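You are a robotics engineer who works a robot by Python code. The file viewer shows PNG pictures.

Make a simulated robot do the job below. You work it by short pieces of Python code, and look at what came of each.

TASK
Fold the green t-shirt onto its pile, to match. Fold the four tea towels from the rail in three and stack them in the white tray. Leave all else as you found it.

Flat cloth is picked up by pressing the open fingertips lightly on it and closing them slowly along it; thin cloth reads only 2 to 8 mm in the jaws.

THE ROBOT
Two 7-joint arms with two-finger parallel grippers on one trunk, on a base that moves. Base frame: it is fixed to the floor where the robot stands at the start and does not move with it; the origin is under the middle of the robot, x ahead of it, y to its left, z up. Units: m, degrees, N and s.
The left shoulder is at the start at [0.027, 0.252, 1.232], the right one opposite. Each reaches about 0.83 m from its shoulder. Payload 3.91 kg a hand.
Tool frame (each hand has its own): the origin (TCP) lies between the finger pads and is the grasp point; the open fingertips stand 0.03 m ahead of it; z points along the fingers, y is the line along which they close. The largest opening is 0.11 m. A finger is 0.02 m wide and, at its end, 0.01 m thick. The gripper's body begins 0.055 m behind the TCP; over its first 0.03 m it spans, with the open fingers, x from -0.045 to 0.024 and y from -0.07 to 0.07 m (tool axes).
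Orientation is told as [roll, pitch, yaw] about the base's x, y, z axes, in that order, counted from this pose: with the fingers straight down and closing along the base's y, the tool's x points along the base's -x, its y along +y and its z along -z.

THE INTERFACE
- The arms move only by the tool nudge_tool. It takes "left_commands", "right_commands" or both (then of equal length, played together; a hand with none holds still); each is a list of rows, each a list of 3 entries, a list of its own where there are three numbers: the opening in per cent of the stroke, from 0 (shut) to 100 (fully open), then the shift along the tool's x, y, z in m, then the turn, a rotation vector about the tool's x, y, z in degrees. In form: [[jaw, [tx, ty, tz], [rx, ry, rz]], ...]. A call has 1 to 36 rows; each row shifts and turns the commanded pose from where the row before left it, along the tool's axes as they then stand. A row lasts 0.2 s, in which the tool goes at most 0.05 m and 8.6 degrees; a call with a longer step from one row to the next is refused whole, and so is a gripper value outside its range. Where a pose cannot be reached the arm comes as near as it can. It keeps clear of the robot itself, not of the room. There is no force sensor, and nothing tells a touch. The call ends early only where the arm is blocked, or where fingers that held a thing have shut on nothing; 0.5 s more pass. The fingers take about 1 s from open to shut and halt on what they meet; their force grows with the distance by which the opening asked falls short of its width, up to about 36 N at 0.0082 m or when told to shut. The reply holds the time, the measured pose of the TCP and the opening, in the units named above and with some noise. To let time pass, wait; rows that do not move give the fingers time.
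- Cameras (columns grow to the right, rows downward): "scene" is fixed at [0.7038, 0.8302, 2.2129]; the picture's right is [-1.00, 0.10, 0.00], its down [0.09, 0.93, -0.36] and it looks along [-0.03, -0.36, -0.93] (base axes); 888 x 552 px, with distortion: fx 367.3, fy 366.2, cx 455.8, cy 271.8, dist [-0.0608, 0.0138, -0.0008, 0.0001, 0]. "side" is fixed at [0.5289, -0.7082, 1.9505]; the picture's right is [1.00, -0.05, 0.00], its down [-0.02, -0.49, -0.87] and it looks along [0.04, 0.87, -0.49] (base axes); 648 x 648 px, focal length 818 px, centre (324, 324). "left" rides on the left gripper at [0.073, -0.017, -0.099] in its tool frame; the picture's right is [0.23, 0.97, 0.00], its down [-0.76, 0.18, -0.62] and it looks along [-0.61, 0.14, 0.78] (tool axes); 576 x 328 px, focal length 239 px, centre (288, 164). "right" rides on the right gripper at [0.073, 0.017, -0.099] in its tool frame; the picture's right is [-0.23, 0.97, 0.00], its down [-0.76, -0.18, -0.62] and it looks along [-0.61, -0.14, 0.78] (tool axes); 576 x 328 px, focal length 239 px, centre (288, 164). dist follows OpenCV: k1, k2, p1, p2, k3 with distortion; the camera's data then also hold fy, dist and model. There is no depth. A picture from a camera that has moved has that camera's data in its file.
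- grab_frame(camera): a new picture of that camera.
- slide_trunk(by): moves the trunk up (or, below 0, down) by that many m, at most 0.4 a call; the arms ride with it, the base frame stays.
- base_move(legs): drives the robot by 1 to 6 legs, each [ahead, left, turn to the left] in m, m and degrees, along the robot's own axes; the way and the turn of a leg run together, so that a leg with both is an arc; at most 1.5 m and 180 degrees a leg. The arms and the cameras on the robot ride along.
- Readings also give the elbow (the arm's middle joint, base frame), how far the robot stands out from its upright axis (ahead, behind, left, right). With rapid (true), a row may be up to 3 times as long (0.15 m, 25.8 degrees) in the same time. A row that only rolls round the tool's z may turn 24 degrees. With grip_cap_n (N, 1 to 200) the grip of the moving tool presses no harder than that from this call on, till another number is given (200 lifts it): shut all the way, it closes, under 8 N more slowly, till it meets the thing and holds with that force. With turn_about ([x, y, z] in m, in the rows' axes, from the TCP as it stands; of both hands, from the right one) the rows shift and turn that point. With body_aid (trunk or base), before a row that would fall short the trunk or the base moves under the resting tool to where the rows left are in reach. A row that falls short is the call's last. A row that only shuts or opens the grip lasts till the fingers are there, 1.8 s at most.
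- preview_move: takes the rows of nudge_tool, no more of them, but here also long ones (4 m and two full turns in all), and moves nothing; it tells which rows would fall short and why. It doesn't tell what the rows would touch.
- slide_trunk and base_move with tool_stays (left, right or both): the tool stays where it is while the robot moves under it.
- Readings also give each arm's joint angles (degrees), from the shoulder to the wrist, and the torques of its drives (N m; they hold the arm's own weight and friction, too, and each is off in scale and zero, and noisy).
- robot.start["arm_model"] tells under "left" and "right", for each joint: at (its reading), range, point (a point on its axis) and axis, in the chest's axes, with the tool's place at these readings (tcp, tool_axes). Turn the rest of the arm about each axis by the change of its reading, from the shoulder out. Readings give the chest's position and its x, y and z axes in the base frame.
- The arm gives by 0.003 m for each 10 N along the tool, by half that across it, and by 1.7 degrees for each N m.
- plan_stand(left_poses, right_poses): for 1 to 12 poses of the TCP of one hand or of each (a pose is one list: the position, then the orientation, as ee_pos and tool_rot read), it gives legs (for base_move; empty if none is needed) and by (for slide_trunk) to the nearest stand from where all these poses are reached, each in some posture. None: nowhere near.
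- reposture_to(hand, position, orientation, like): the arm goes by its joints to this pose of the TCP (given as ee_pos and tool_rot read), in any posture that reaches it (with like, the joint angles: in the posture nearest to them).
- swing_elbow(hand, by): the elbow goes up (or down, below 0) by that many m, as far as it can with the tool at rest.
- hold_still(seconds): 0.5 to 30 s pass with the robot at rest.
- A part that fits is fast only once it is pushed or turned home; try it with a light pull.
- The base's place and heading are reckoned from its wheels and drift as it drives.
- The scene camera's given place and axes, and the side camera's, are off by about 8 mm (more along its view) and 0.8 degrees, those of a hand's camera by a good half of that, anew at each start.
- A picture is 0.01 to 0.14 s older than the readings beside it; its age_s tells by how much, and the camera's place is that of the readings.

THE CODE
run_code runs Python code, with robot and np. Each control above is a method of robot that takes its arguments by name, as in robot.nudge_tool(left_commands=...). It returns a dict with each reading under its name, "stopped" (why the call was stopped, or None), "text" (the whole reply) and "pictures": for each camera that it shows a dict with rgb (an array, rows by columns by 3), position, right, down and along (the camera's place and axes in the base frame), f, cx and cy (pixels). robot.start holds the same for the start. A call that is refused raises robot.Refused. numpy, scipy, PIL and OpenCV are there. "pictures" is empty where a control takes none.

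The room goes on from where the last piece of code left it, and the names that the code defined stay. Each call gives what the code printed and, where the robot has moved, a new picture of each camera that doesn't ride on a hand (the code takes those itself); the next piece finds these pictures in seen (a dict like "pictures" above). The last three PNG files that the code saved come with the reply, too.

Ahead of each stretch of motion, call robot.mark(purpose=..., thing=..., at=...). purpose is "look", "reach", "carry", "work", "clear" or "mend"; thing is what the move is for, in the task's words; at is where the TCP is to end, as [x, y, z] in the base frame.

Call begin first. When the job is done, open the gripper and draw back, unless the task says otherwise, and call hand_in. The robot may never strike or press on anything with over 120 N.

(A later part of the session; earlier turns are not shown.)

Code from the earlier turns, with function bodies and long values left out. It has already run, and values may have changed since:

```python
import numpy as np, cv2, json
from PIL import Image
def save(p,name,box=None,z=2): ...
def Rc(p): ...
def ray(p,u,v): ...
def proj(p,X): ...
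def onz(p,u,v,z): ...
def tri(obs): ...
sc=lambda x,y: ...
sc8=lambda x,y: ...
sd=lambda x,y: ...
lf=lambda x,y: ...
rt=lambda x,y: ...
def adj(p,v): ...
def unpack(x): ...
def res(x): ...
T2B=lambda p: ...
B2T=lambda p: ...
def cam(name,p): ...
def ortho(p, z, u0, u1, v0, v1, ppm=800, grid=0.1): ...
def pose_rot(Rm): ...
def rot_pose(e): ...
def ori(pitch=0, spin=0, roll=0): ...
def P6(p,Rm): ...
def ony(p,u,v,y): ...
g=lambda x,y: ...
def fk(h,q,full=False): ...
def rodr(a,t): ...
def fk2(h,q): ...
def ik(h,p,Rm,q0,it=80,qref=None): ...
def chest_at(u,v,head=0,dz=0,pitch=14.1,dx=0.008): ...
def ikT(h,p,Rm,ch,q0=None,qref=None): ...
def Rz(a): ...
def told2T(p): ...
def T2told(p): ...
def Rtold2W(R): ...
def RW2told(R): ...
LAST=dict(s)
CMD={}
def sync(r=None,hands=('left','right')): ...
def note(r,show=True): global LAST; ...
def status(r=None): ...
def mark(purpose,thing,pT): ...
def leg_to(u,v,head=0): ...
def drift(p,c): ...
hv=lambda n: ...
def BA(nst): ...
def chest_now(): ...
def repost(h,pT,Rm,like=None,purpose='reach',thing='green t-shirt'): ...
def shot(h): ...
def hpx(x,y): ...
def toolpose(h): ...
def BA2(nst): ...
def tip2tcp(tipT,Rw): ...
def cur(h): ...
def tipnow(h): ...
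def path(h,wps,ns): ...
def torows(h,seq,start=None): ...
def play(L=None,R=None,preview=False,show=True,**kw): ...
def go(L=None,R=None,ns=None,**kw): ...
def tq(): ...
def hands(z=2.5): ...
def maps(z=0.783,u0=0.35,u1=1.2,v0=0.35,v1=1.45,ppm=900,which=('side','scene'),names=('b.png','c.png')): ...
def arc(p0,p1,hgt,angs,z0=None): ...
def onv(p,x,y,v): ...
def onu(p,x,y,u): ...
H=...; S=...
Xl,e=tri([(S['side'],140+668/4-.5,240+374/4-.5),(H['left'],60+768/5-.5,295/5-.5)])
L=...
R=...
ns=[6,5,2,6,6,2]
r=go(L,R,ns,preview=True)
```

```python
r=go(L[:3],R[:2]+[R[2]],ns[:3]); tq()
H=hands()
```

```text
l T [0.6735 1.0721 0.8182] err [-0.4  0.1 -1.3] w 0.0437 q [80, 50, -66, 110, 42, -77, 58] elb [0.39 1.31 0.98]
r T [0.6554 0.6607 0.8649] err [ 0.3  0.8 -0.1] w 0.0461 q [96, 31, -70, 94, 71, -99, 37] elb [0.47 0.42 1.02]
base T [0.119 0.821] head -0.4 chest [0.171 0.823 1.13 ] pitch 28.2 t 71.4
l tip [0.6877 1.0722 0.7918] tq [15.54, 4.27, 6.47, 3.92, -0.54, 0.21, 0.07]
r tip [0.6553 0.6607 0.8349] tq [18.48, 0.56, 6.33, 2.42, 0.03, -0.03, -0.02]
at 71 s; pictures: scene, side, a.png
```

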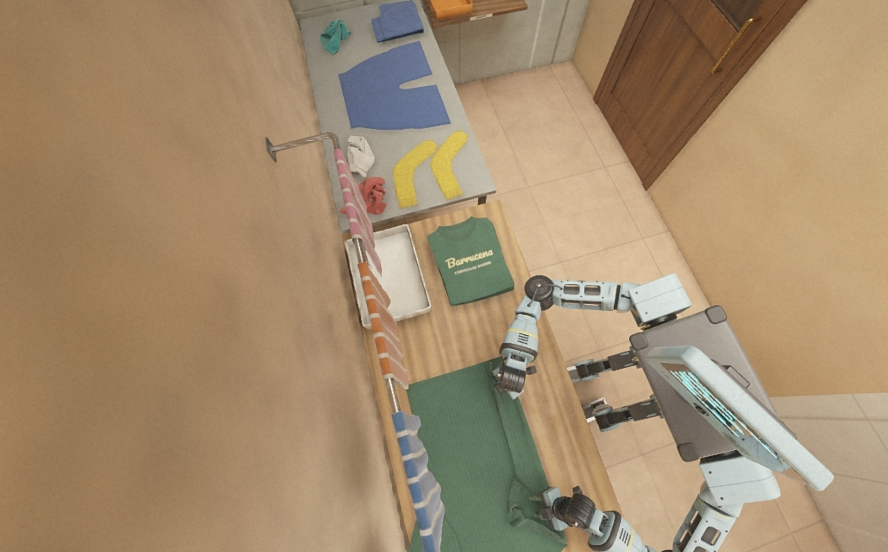

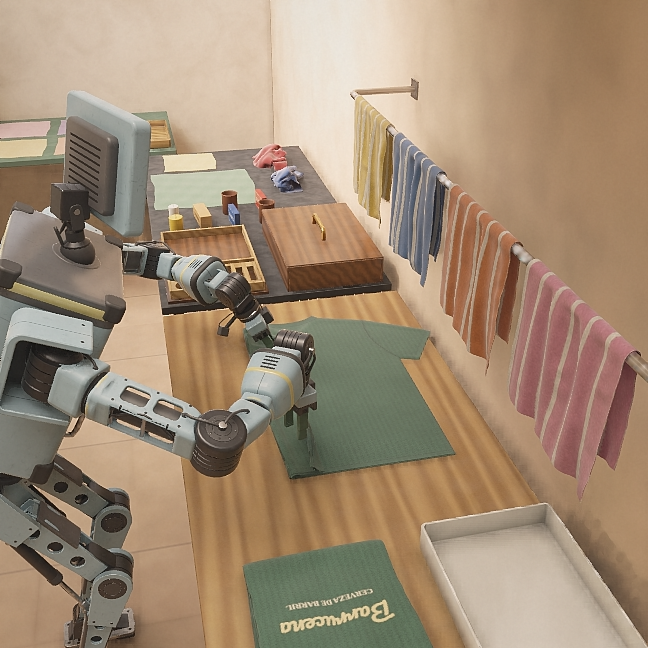

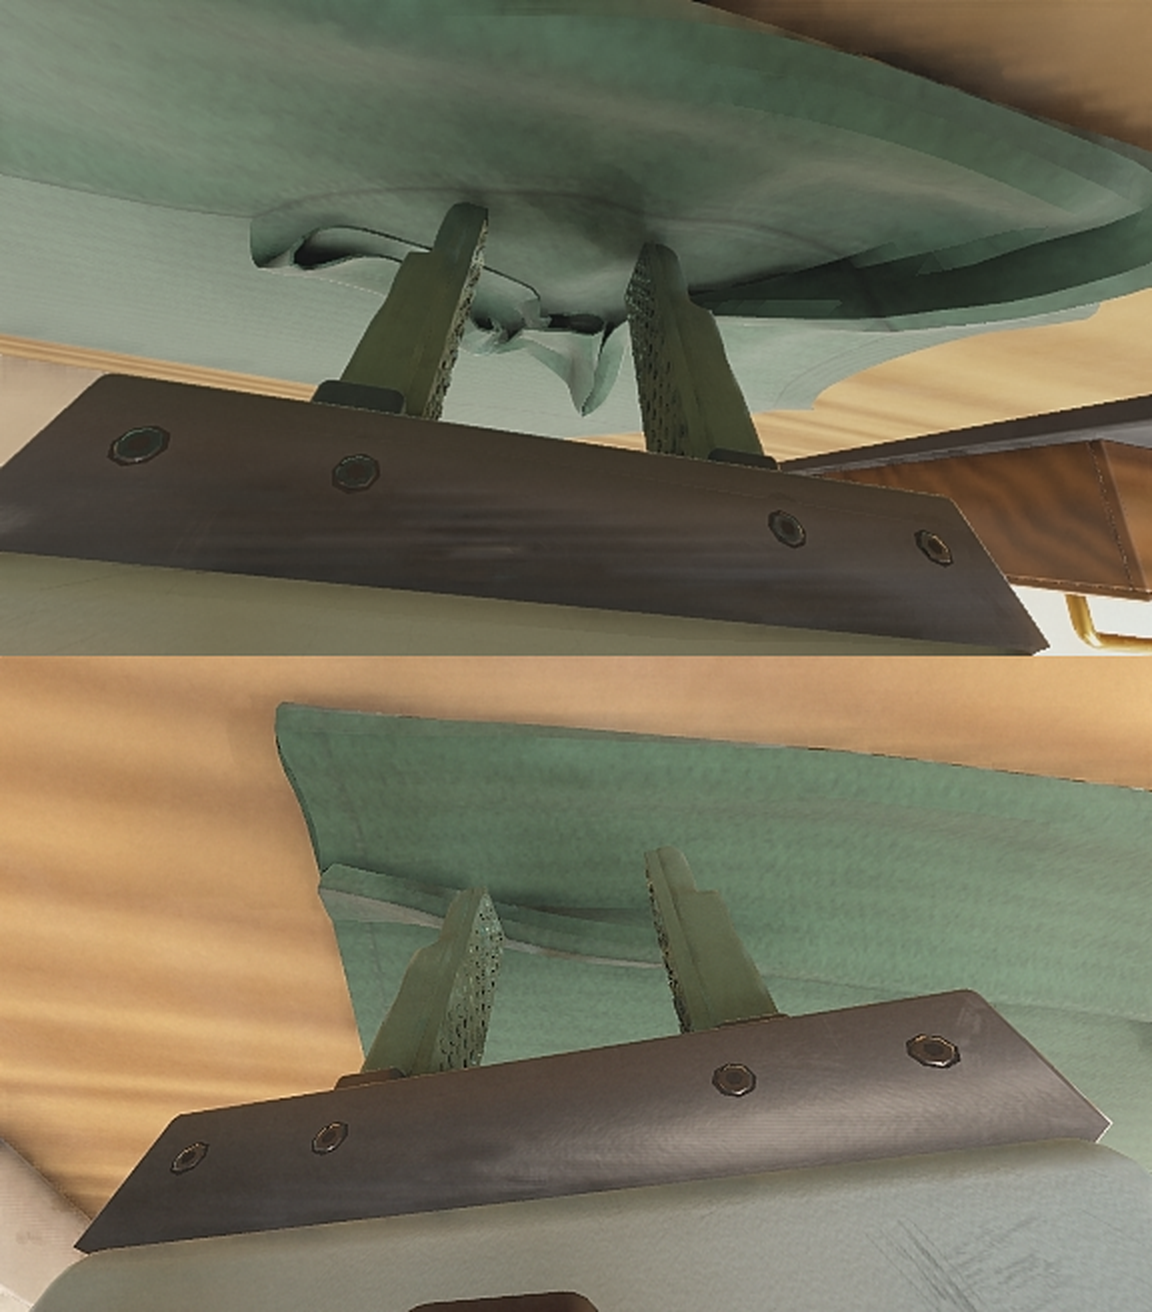

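```python
L=[([0.70,1.072,0.795],ori(29,0),0.045),([0.78,1.076,0.7945],ori(32,0),0.055)]
r=go(L,None,[1,6]); tq()
H=hands()
```

```text
l T [0.7639 1.0755 0.8197] err [-0.2 -0.5 -0.2] w 0.0547 q [85, 41, -66, 90, 42, -69, 48] elb [0.42 1.27 0.99]
r T [0.6553 0.6605 0.8649] err [ 0.3  0.6 -0.1] w 0.0461 q [96, 31, -70, 94, 71, -99, 37] elb [0.47 0.42 1.02]
base T [0.119 0.821] head -0.4 chest [0.17  0.822 1.131] pitch 28.1 t 73.3
l tip [0.7798 1.0757 0.7943] tq [18.06, 3.41, 6.02, 4.22, -0.53, 0.4, 0.12]
r tip [0.6553 0.6605 0.8349] tq [18.55, 1.13, 6.98, 2.15, 0.05, -0.01, -0.03]
at 73 s; pictures: scene, side, a.png
```

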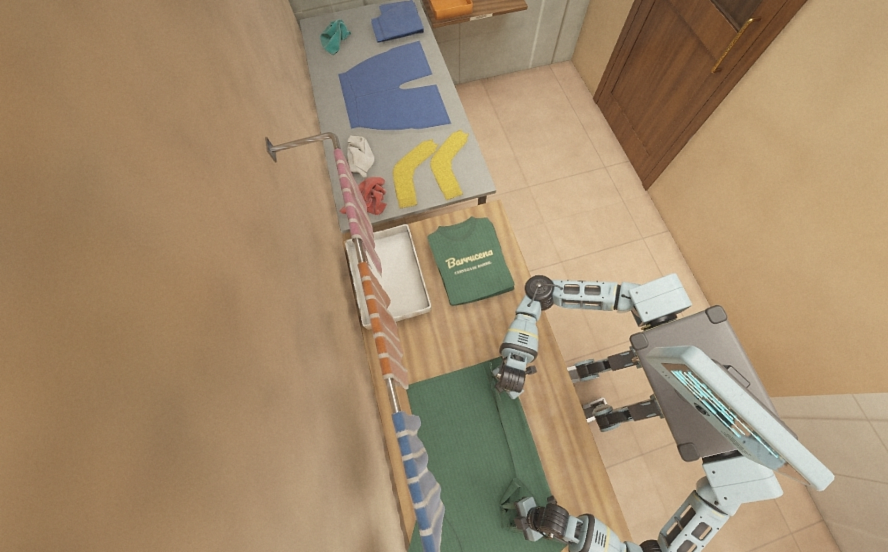

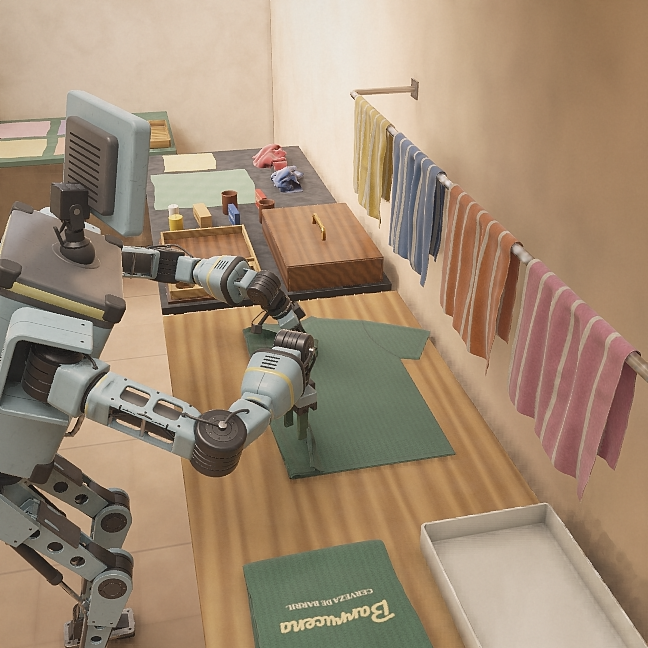

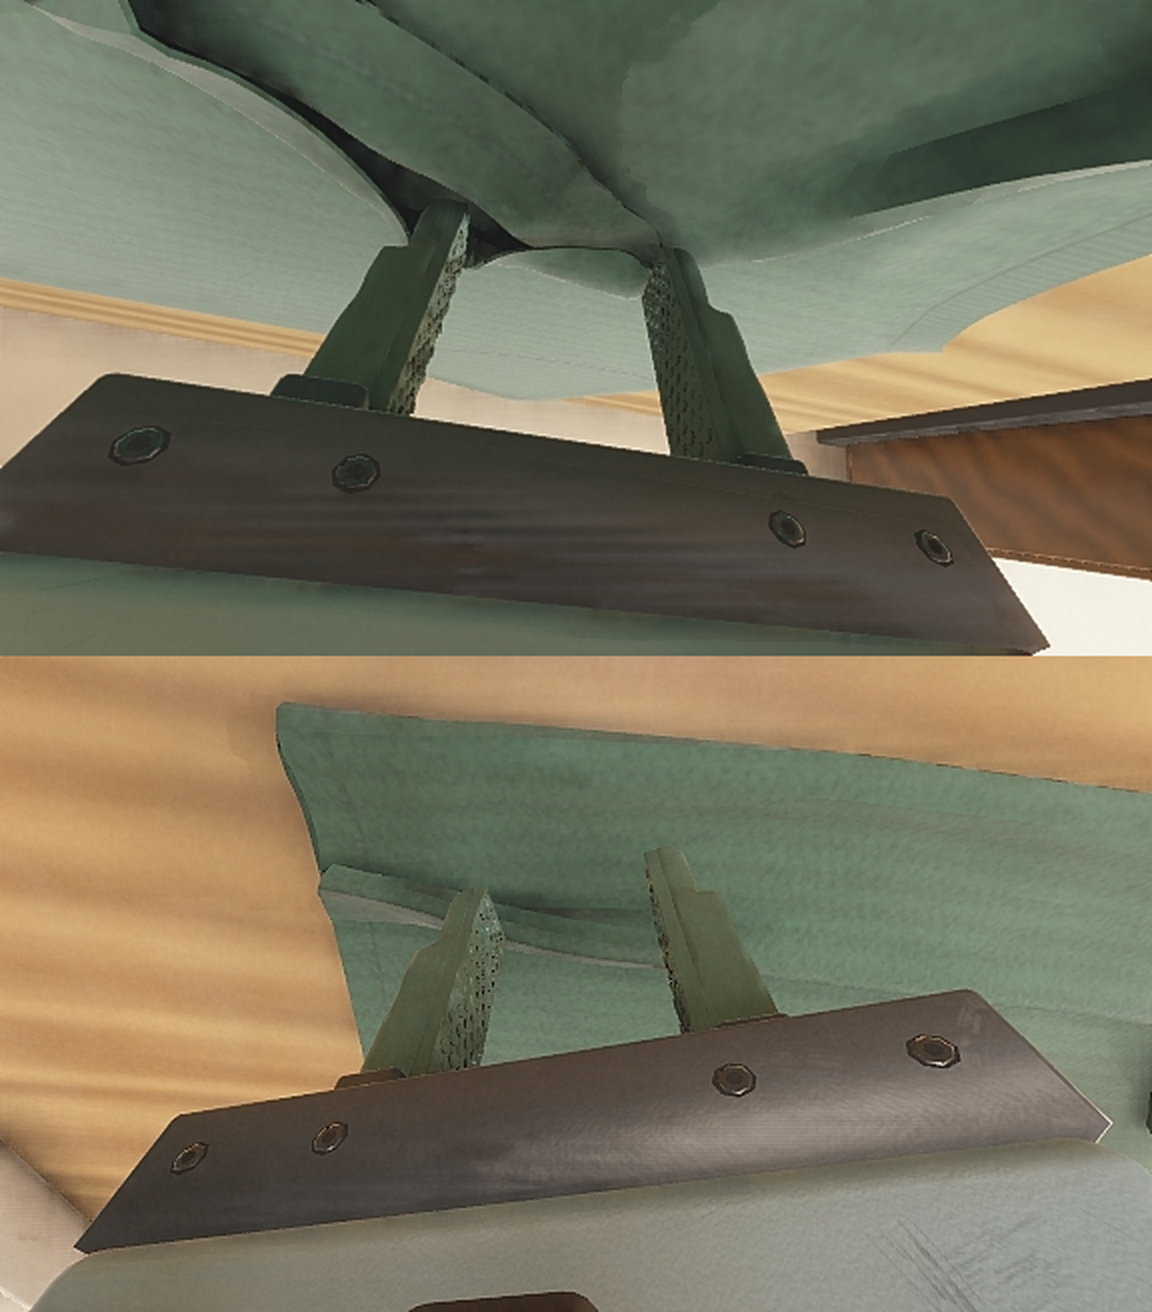

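```python
L=[([0.83,1.082,0.7945],ori(35,0),0.06)]
r=go(L,None,[4]); tq()
H=hands(); S={c:shot(c) for c in('side','scene')}
Image.fromarray(ortho(S['scene'],0.785,0.55,1.0,0.8,1.3,2000)).save('c.png')
```

```text
l T [0.8124 1.0817 0.8184] err [-0.3 -0.4 -0.7] w 0.0607 q [87, 36, -65, 78, 42, -63, 42] elb [0.44 1.24 0.99]
r T [0.6553 0.6604 0.8648] err [ 0.3  0.5 -0.2] w 0.0461 q [96, 31, -70, 94, 71, -99, 37] elb [0.47 0.42 1.02]
base T [0.119 0.821] head -0.4 chest [0.171 0.822 1.131] pitch 28.1 t 74.5
l tip [0.8296 1.0817 0.7938] tq [19.95, 3.24, 5.85, 4.29, -0.47, 0.5, 0.04]
r tip [0.6553 0.6604 0.8348] tq [19.12, 0.45, 6.32, 2.12, 0.05, 0.03, -0.06]
at 75 s; pictures: scene, side, a.png, c.png
```

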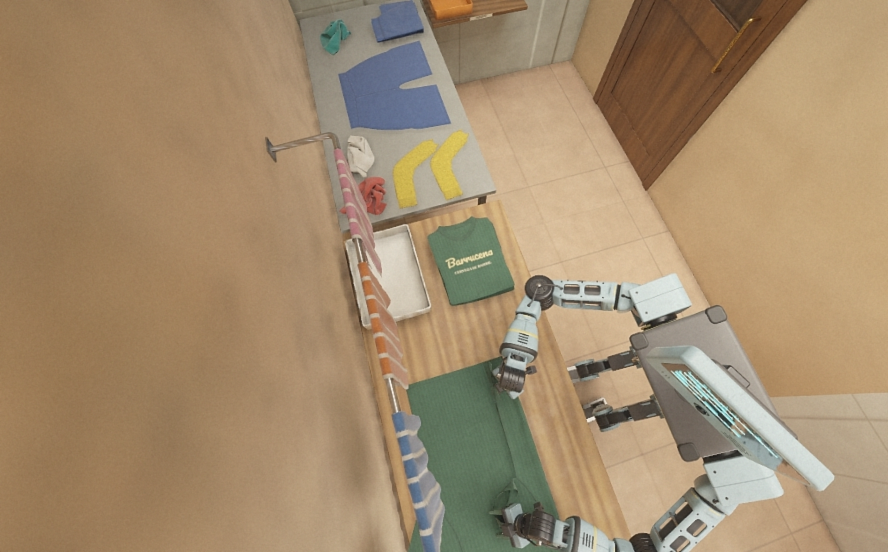

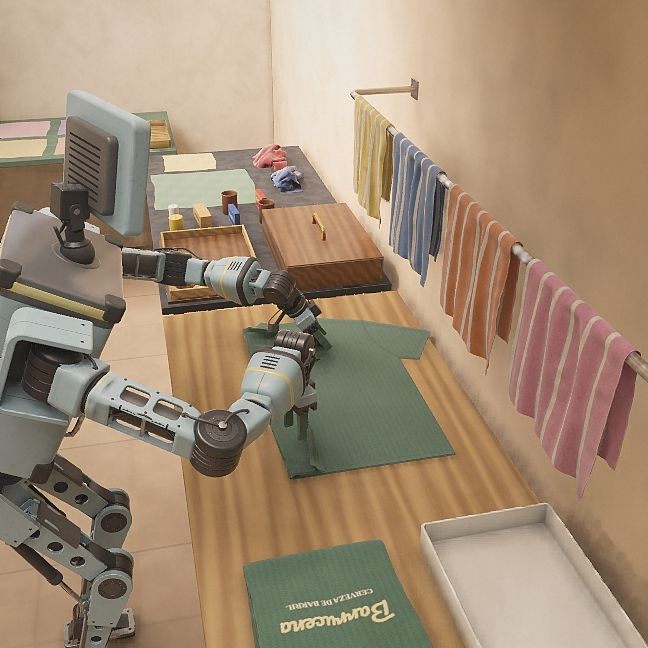

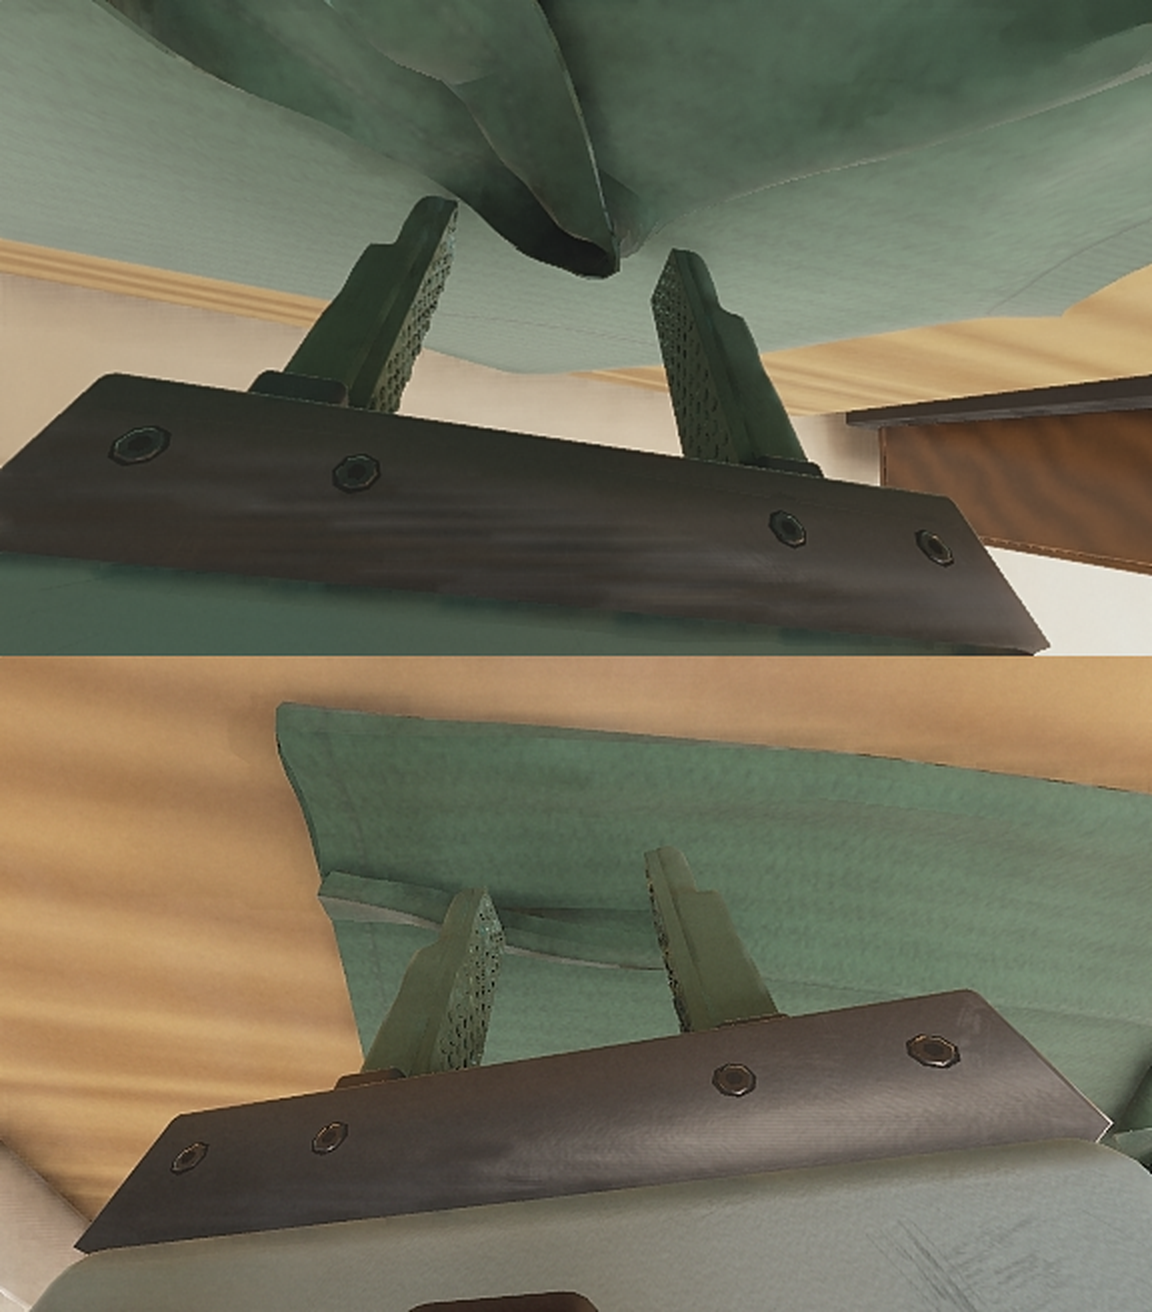

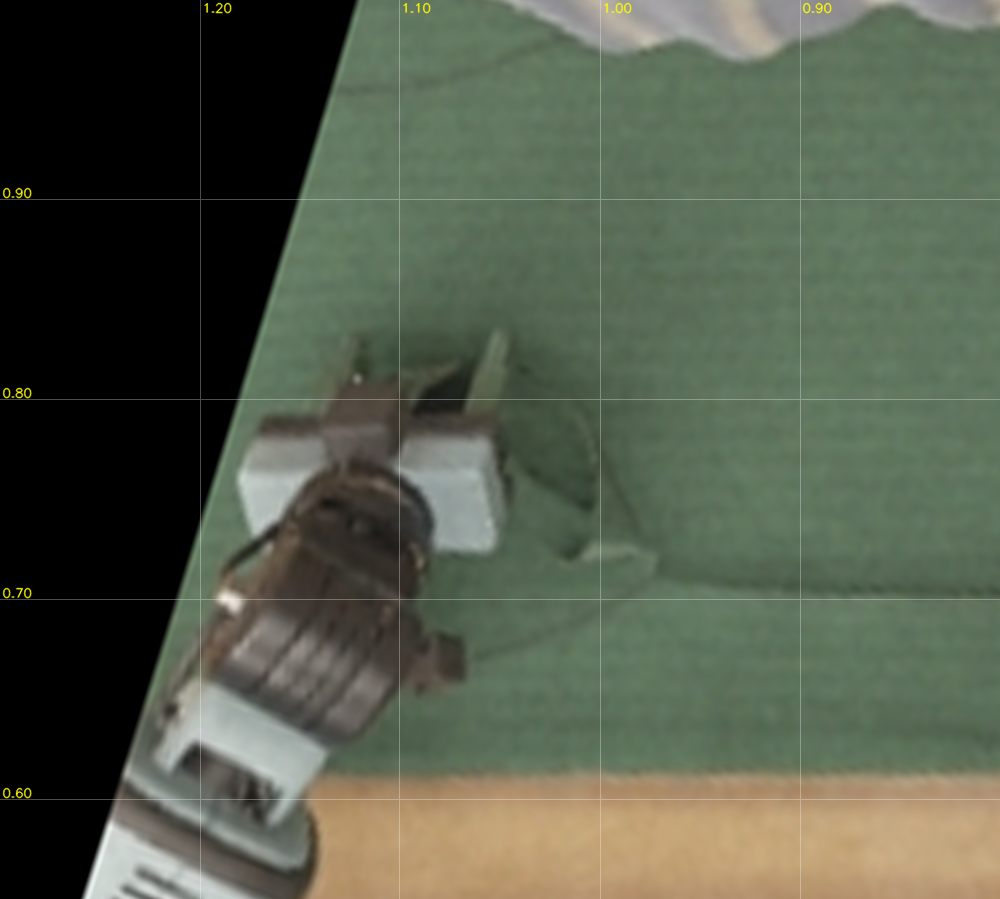

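```python
mark('reach','green t-shirt',[0.63,1.12,0.81])
L=[([0.835,1.083,0.83],ori(33,0),0.065),([0.72,1.10,0.865],ori(15,0),0.08),([0.632,1.12,0.83],ori(0,0),0.09)]
R=[(None,None,None),([0.645,0.65,0.832],ori(0,8),0.07),([0.638,0.645,0.825],ori(0,0),0.09)]
r=go(L,R,[2,4,4])
H=hands(); S={c:shot(c) for c in('side','scene')}
Image.fromarray(ortho(S['scene'],0.785,0.55,1.0,0.8,1.3,2000)).save('c.png')
```

```text
l T [0.6314 1.1207 0.86  ] err [-0.7  0.6  0. ] w 0.0907 q [88, 52, -62, 102, 73, -98, 45] elb [0.4  1.32 1.02]
r T [0.6382 0.6454 0.8539] err [ 0.1  0.4 -1.1] w 0.0902 q [93, 35, -69, 98, 71, -99, 58] elb [0.45 0.4  1.01]
base T [0.119 0.821] head -0.4 chest [0.171 0.822 1.129] pitch 28.3 t 77.5
at 78 s; pictures: scene, side, a.png, c.png
```

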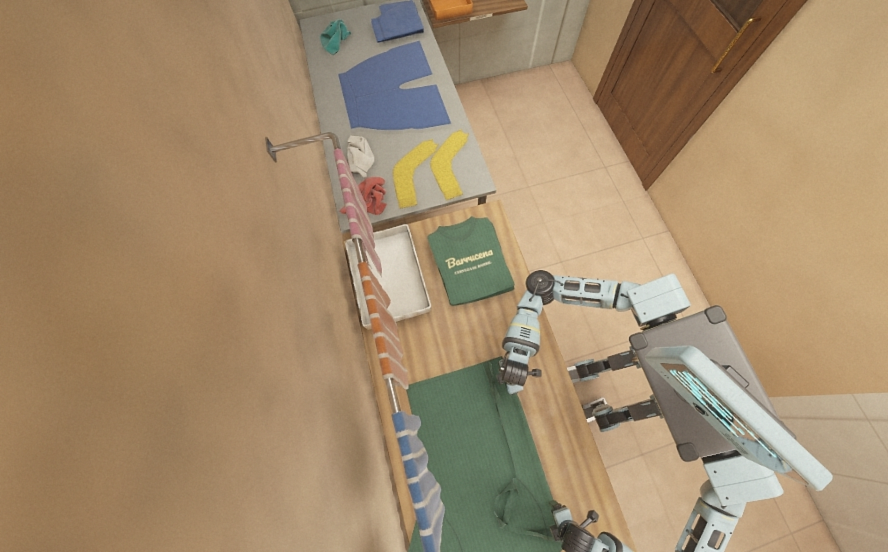

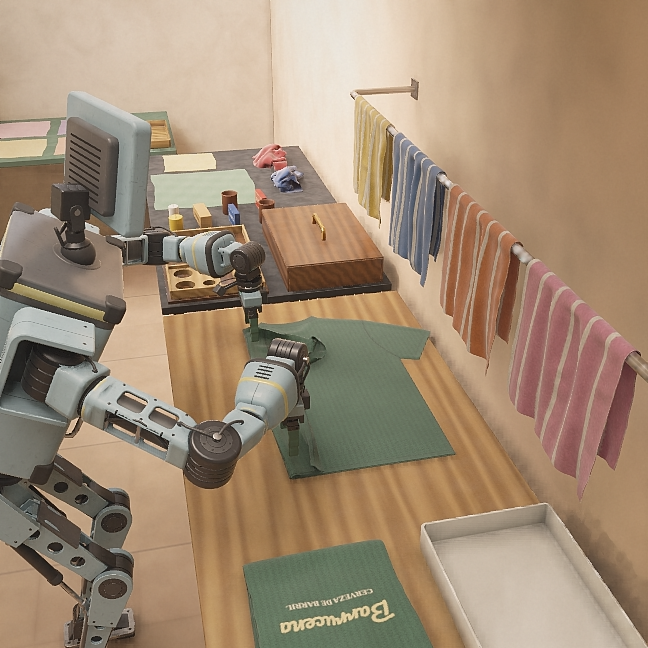

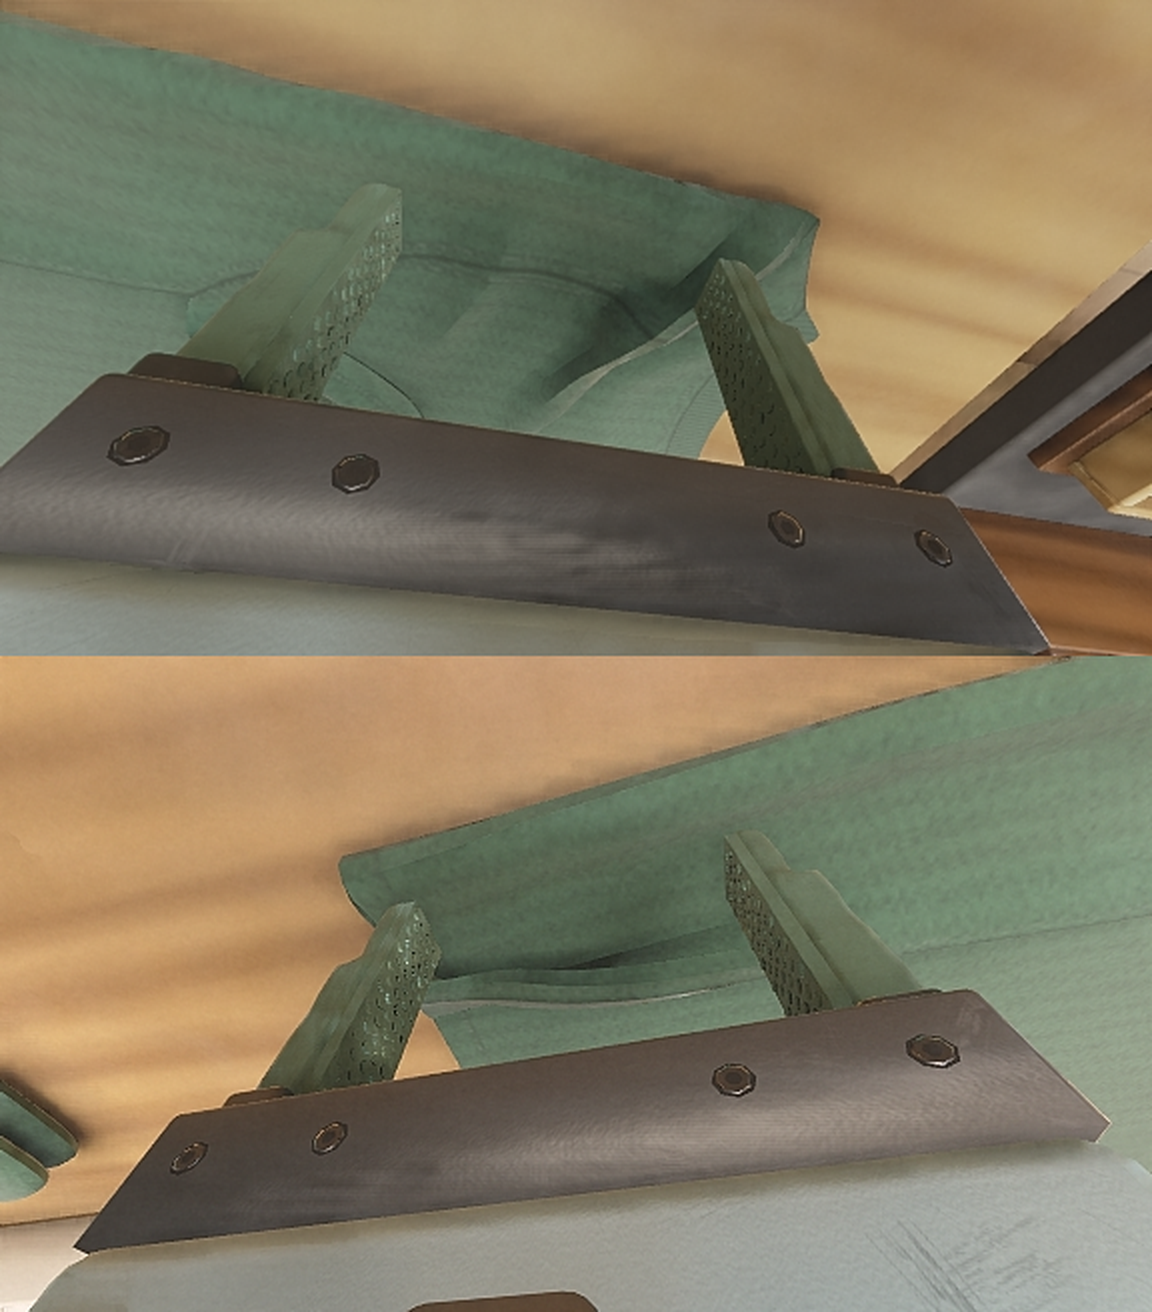

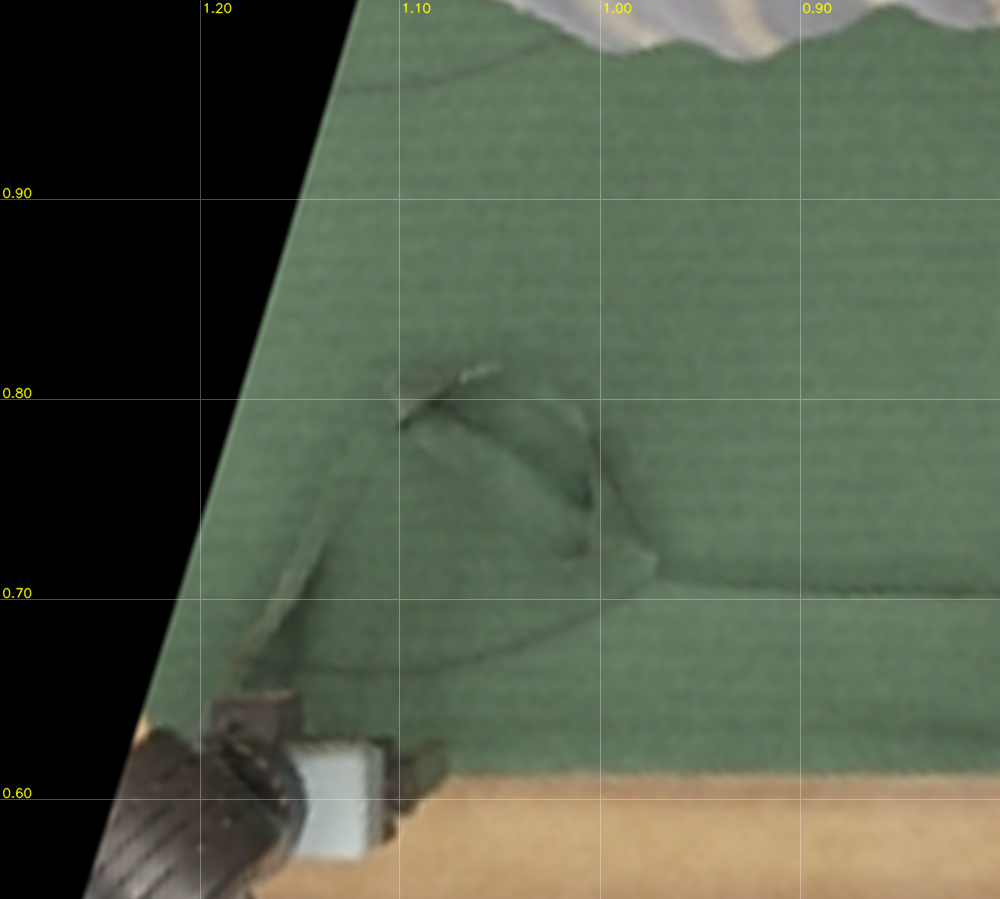

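```python
r=go([([0.636,1.118,0.792],None,None),([0.636,1.118,0.779],None,None)],[([0.642,0.645,0.797],None,None),([0.642,0.645,0.7855],None,None)],[2,2]); tq()
ez={h:(LAST[h+'_ee_pos'][2]-CMD[h][0][2]) for h in CMD}; print(ez)
if min(ez.values())>0.001:
    mark('work','green t-shirt',[0.465,1.118,0.81])
    r=go([([0.606,1.118,0.779],None,None)],[([0.612,0.645,0.7855],None,None)],[3]); tq()
H=hands(); S=maps()
```

```text
l T [0.6357 1.1181 0.8109] err [-0.3  0.   1.9] w 0.0898 q [85, 50, -65, 98, 69, -92, 44] elb [0.4  1.31 1.  ]
r T [0.6426 0.6456 0.8172] err [0.5 0.7 1.7] w 0.0902 q [90, 34, -70, 95, 68, -95, 56] elb [0.45 0.41 0.99]
base T [0.119 0.821] head -0.4 chest [0.17  0.822 1.131] pitch 28.1 t 78.9
l tip [0.6357 1.1182 0.7809] tq [14.24, 3.56, 4.57, 2.76, -0.07, 0.17, 0.03]
r tip [0.6425 0.6457 0.7872] tq [15.81, 0.76, 4.59, 1.92, 0.11, 0.01, 0.0]
{'left': np.float64(0.0019000000000000128), 'right': np.float64(0.0017000000000001458)}
l T [0.607  1.118  0.8111] err [1.  0.2 2.1] w 0.0898 q [83, 54, -64, 106, 69, -91, 47] elb [0.38 1.32 1.  ]
r T [0.6134 0.6459 0.8175] err [1.2 1.2 2. ] w 0.0902 q [88, 36, -70, 102, 67, -96, 60] elb [0.44 0.39 0.99]
base T [0.119 0.821] head -0.4 chest [0.17  0.822 1.131] pitch 28.1 t 79.9
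l tip [0.6072 1.1181 0.7811] tq [11.52, 4.82, 3.92, 3.37, 0.35, -0.25, 0.07]
r tip [0.6134 0.646  0.7875] tq [14.1, 1.85, 4.8, 2.01, 0.52, -0.11, 0.0]
at 80 s; pictures: scene, side, a.png, b.png, c.png
```

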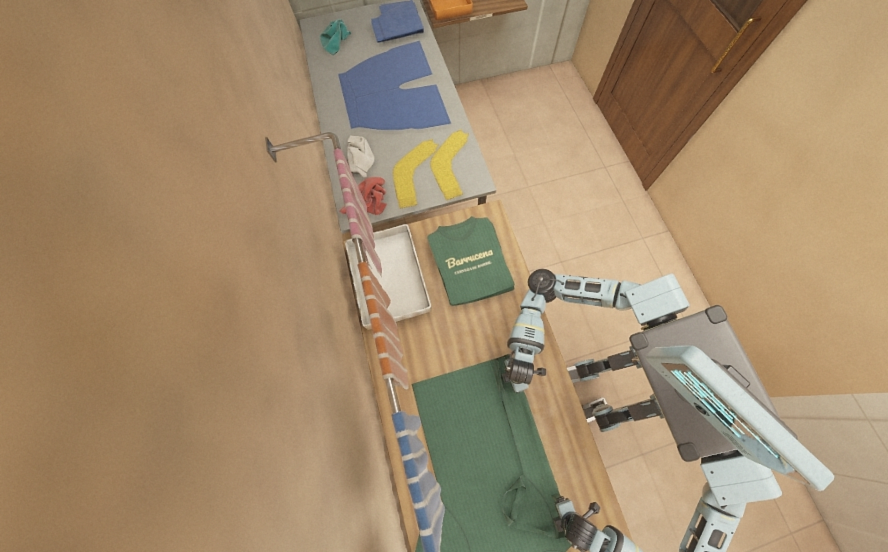

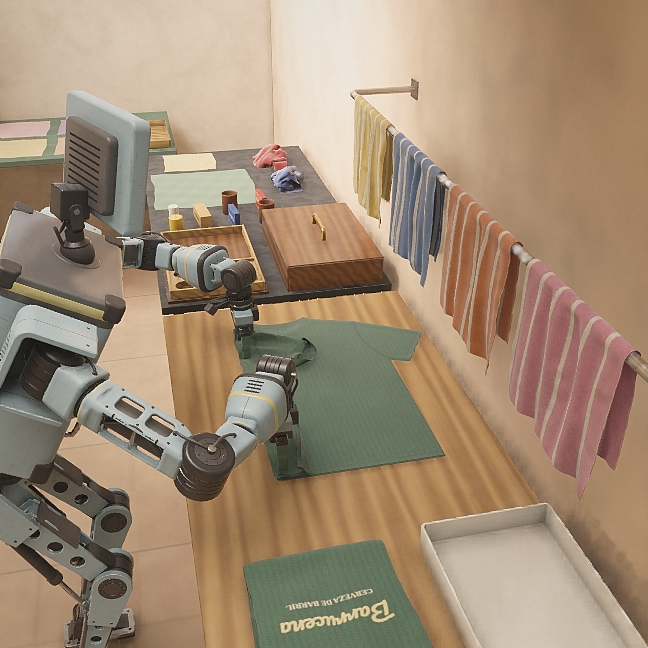

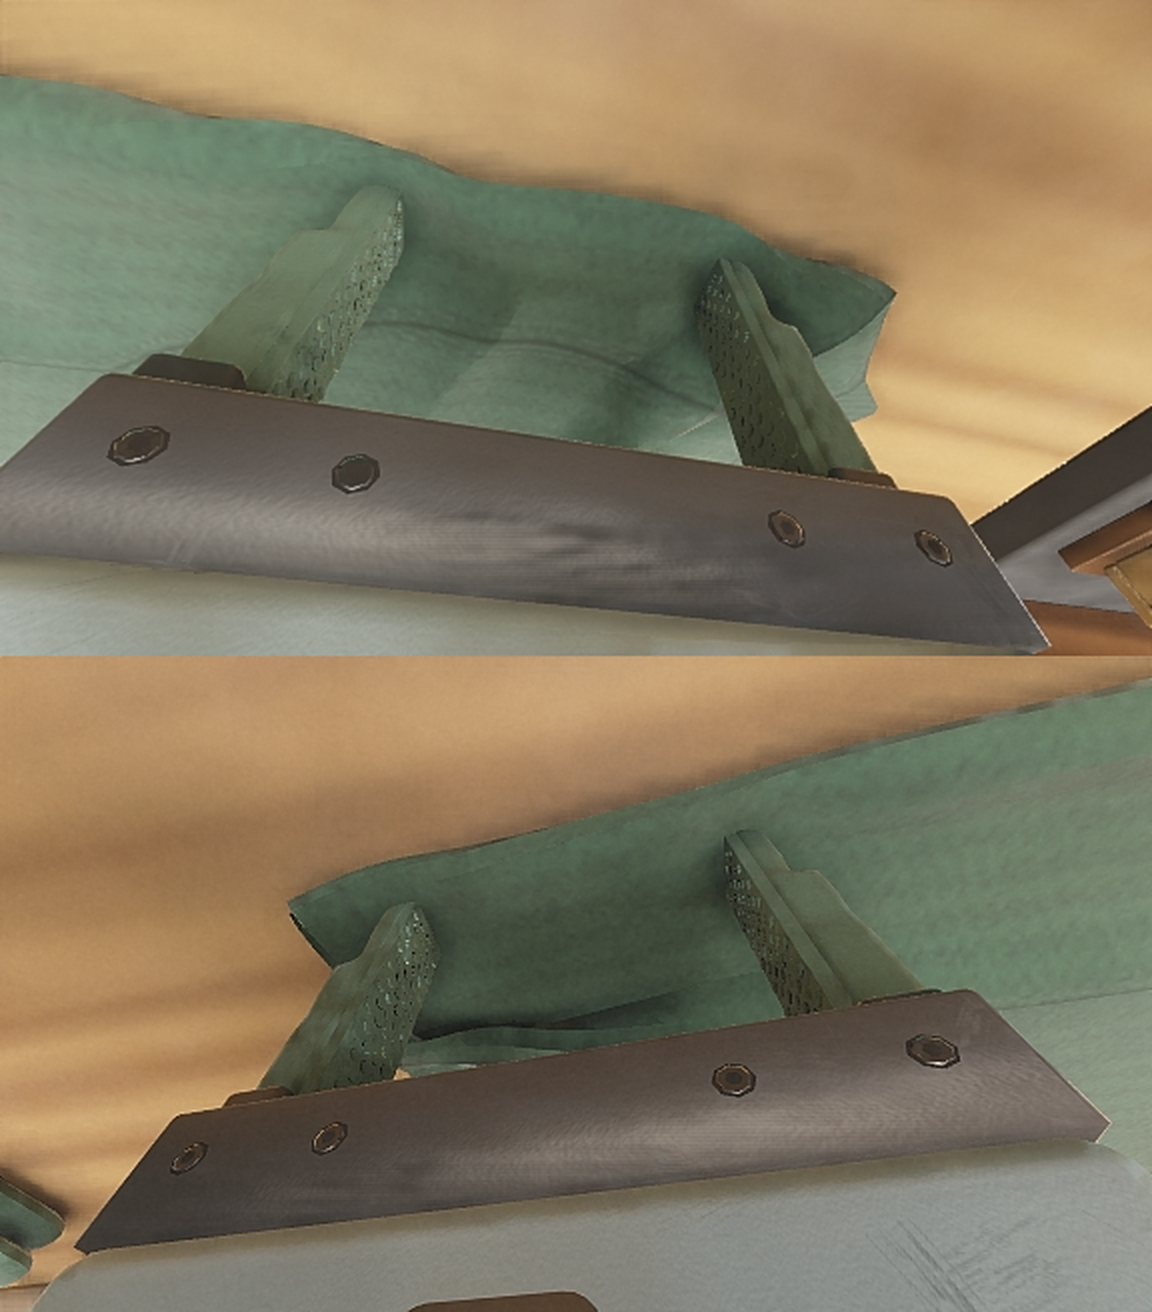

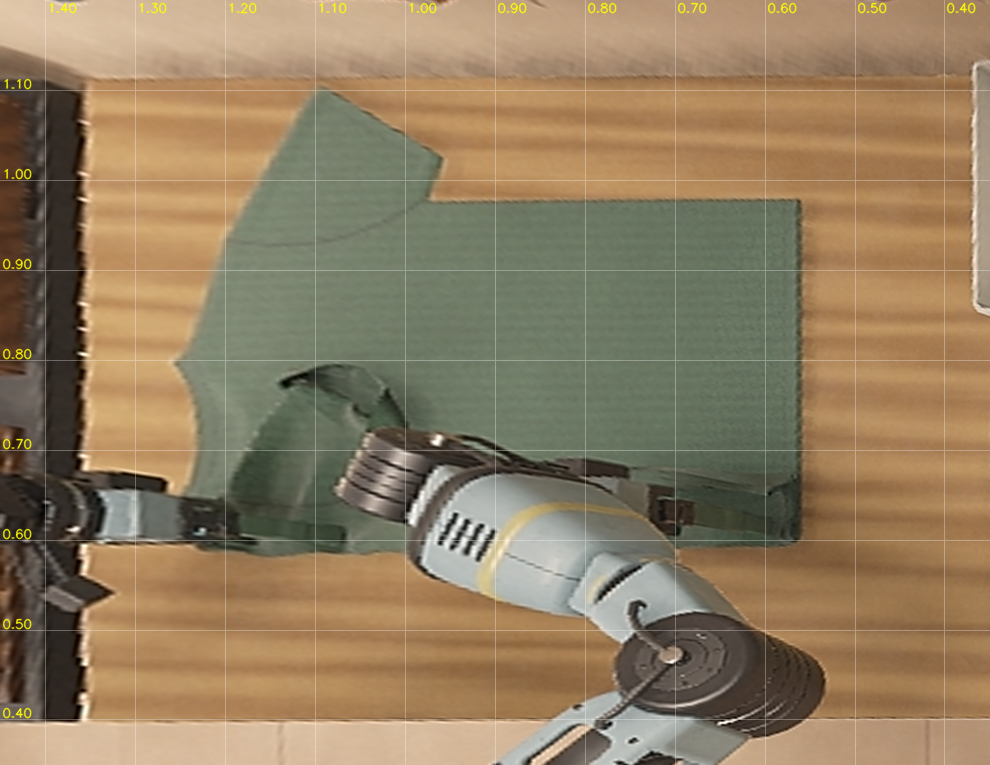

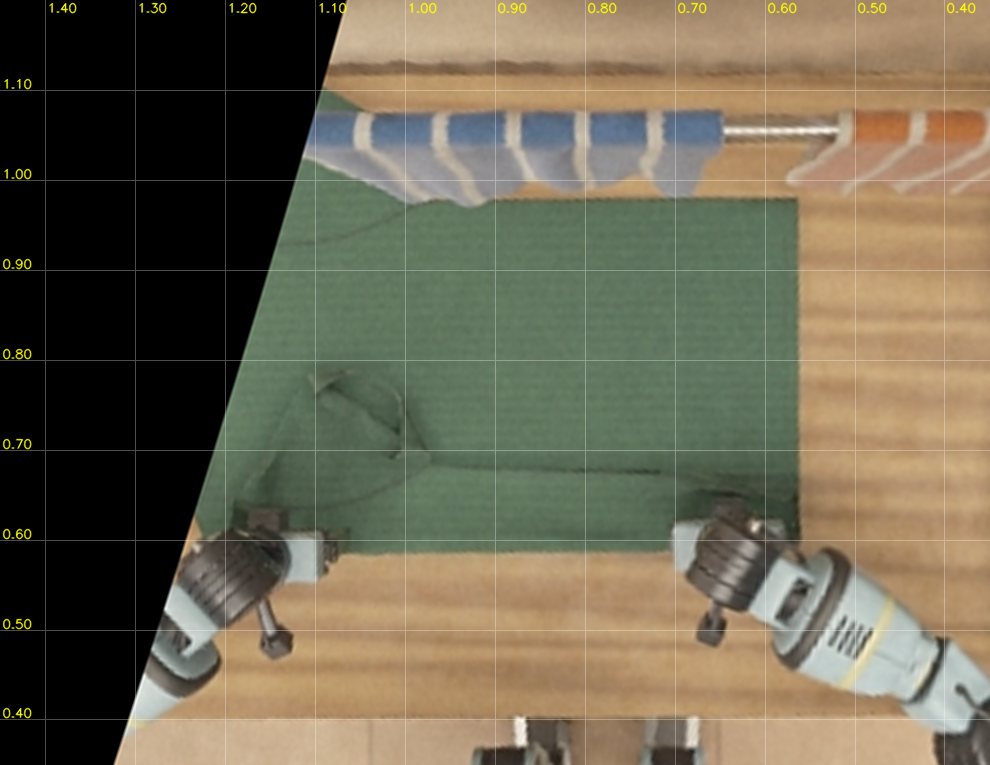

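```python
L=[([0.461,1.118,0.779],None,None)];R=[([0.467,0.645,0.7855],None,None)]
r=go(L,R,[10],preview=True)
if 'every row' in r['text']:
    r=go(L,R,[10])
    mark('reach','green t-shirt',[0.92,1.09,0.81])
    L=[([0.463,1.118,0.81],ori(3,0),0.085),([0.58,1.10,0.85],ori(5,-40),0.06),([0.75,1.09,0.85],ori(2,-90),0.036)]
    R=[([0.469,0.645,0.815],ori(3,0),0.085),([0.55,0.62,0.85],ori(3,40),0.06),([0.645,0.585,0.85],ori(0,90),0.036)]
    r=go(L,R,[2,5,6],preview=True)
    if 'every row' in r['text']: r=go(L,R,[2,5,6])
H=hands(); S=maps()
```

```text
rows 10 max step 0.0145 0.0
every row is in reach
l T [0.4617 1.119  0.8116] err [0.5 1.1 2.6] w 0.0898 q [73, 71, -66, 136, 66, -86, 63] elb [0.3  1.38 1.03]
r T [0.4681 0.6462 0.8171] err [0.9 1.3 1.6] w 0.0902 q [80, 46, -72, 133, 64, -99, 80] elb [0.39 0.35 0.97]
base T [0.119 0.821] head -0.4 chest [0.17  0.822 1.13 ] pitch 28.2 t 82.7
rows 13 max step 0.0313 8.3
every row is in reach
l T [0.7484 1.0907 0.8789] err [-0.7  0.6 -1.1] w 0.036 q [101, 34, -69, 71, 72, -95, -56] elb [0.47 1.24 1.05]
r T [0.6454 0.5853 0.8794] err [ 0.4  0.3 -0.6] w 0.0365 q [99, 43, -73, 98, 78, -96, -38] elb [0.44 0.36 1.04]
base T [0.119 0.821] head -0.4 chest [0.171 0.822 1.13 ] pitch 28.2 t 86.2
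at 86 s; pictures: scene, side, a.png, b.png, c.png
```

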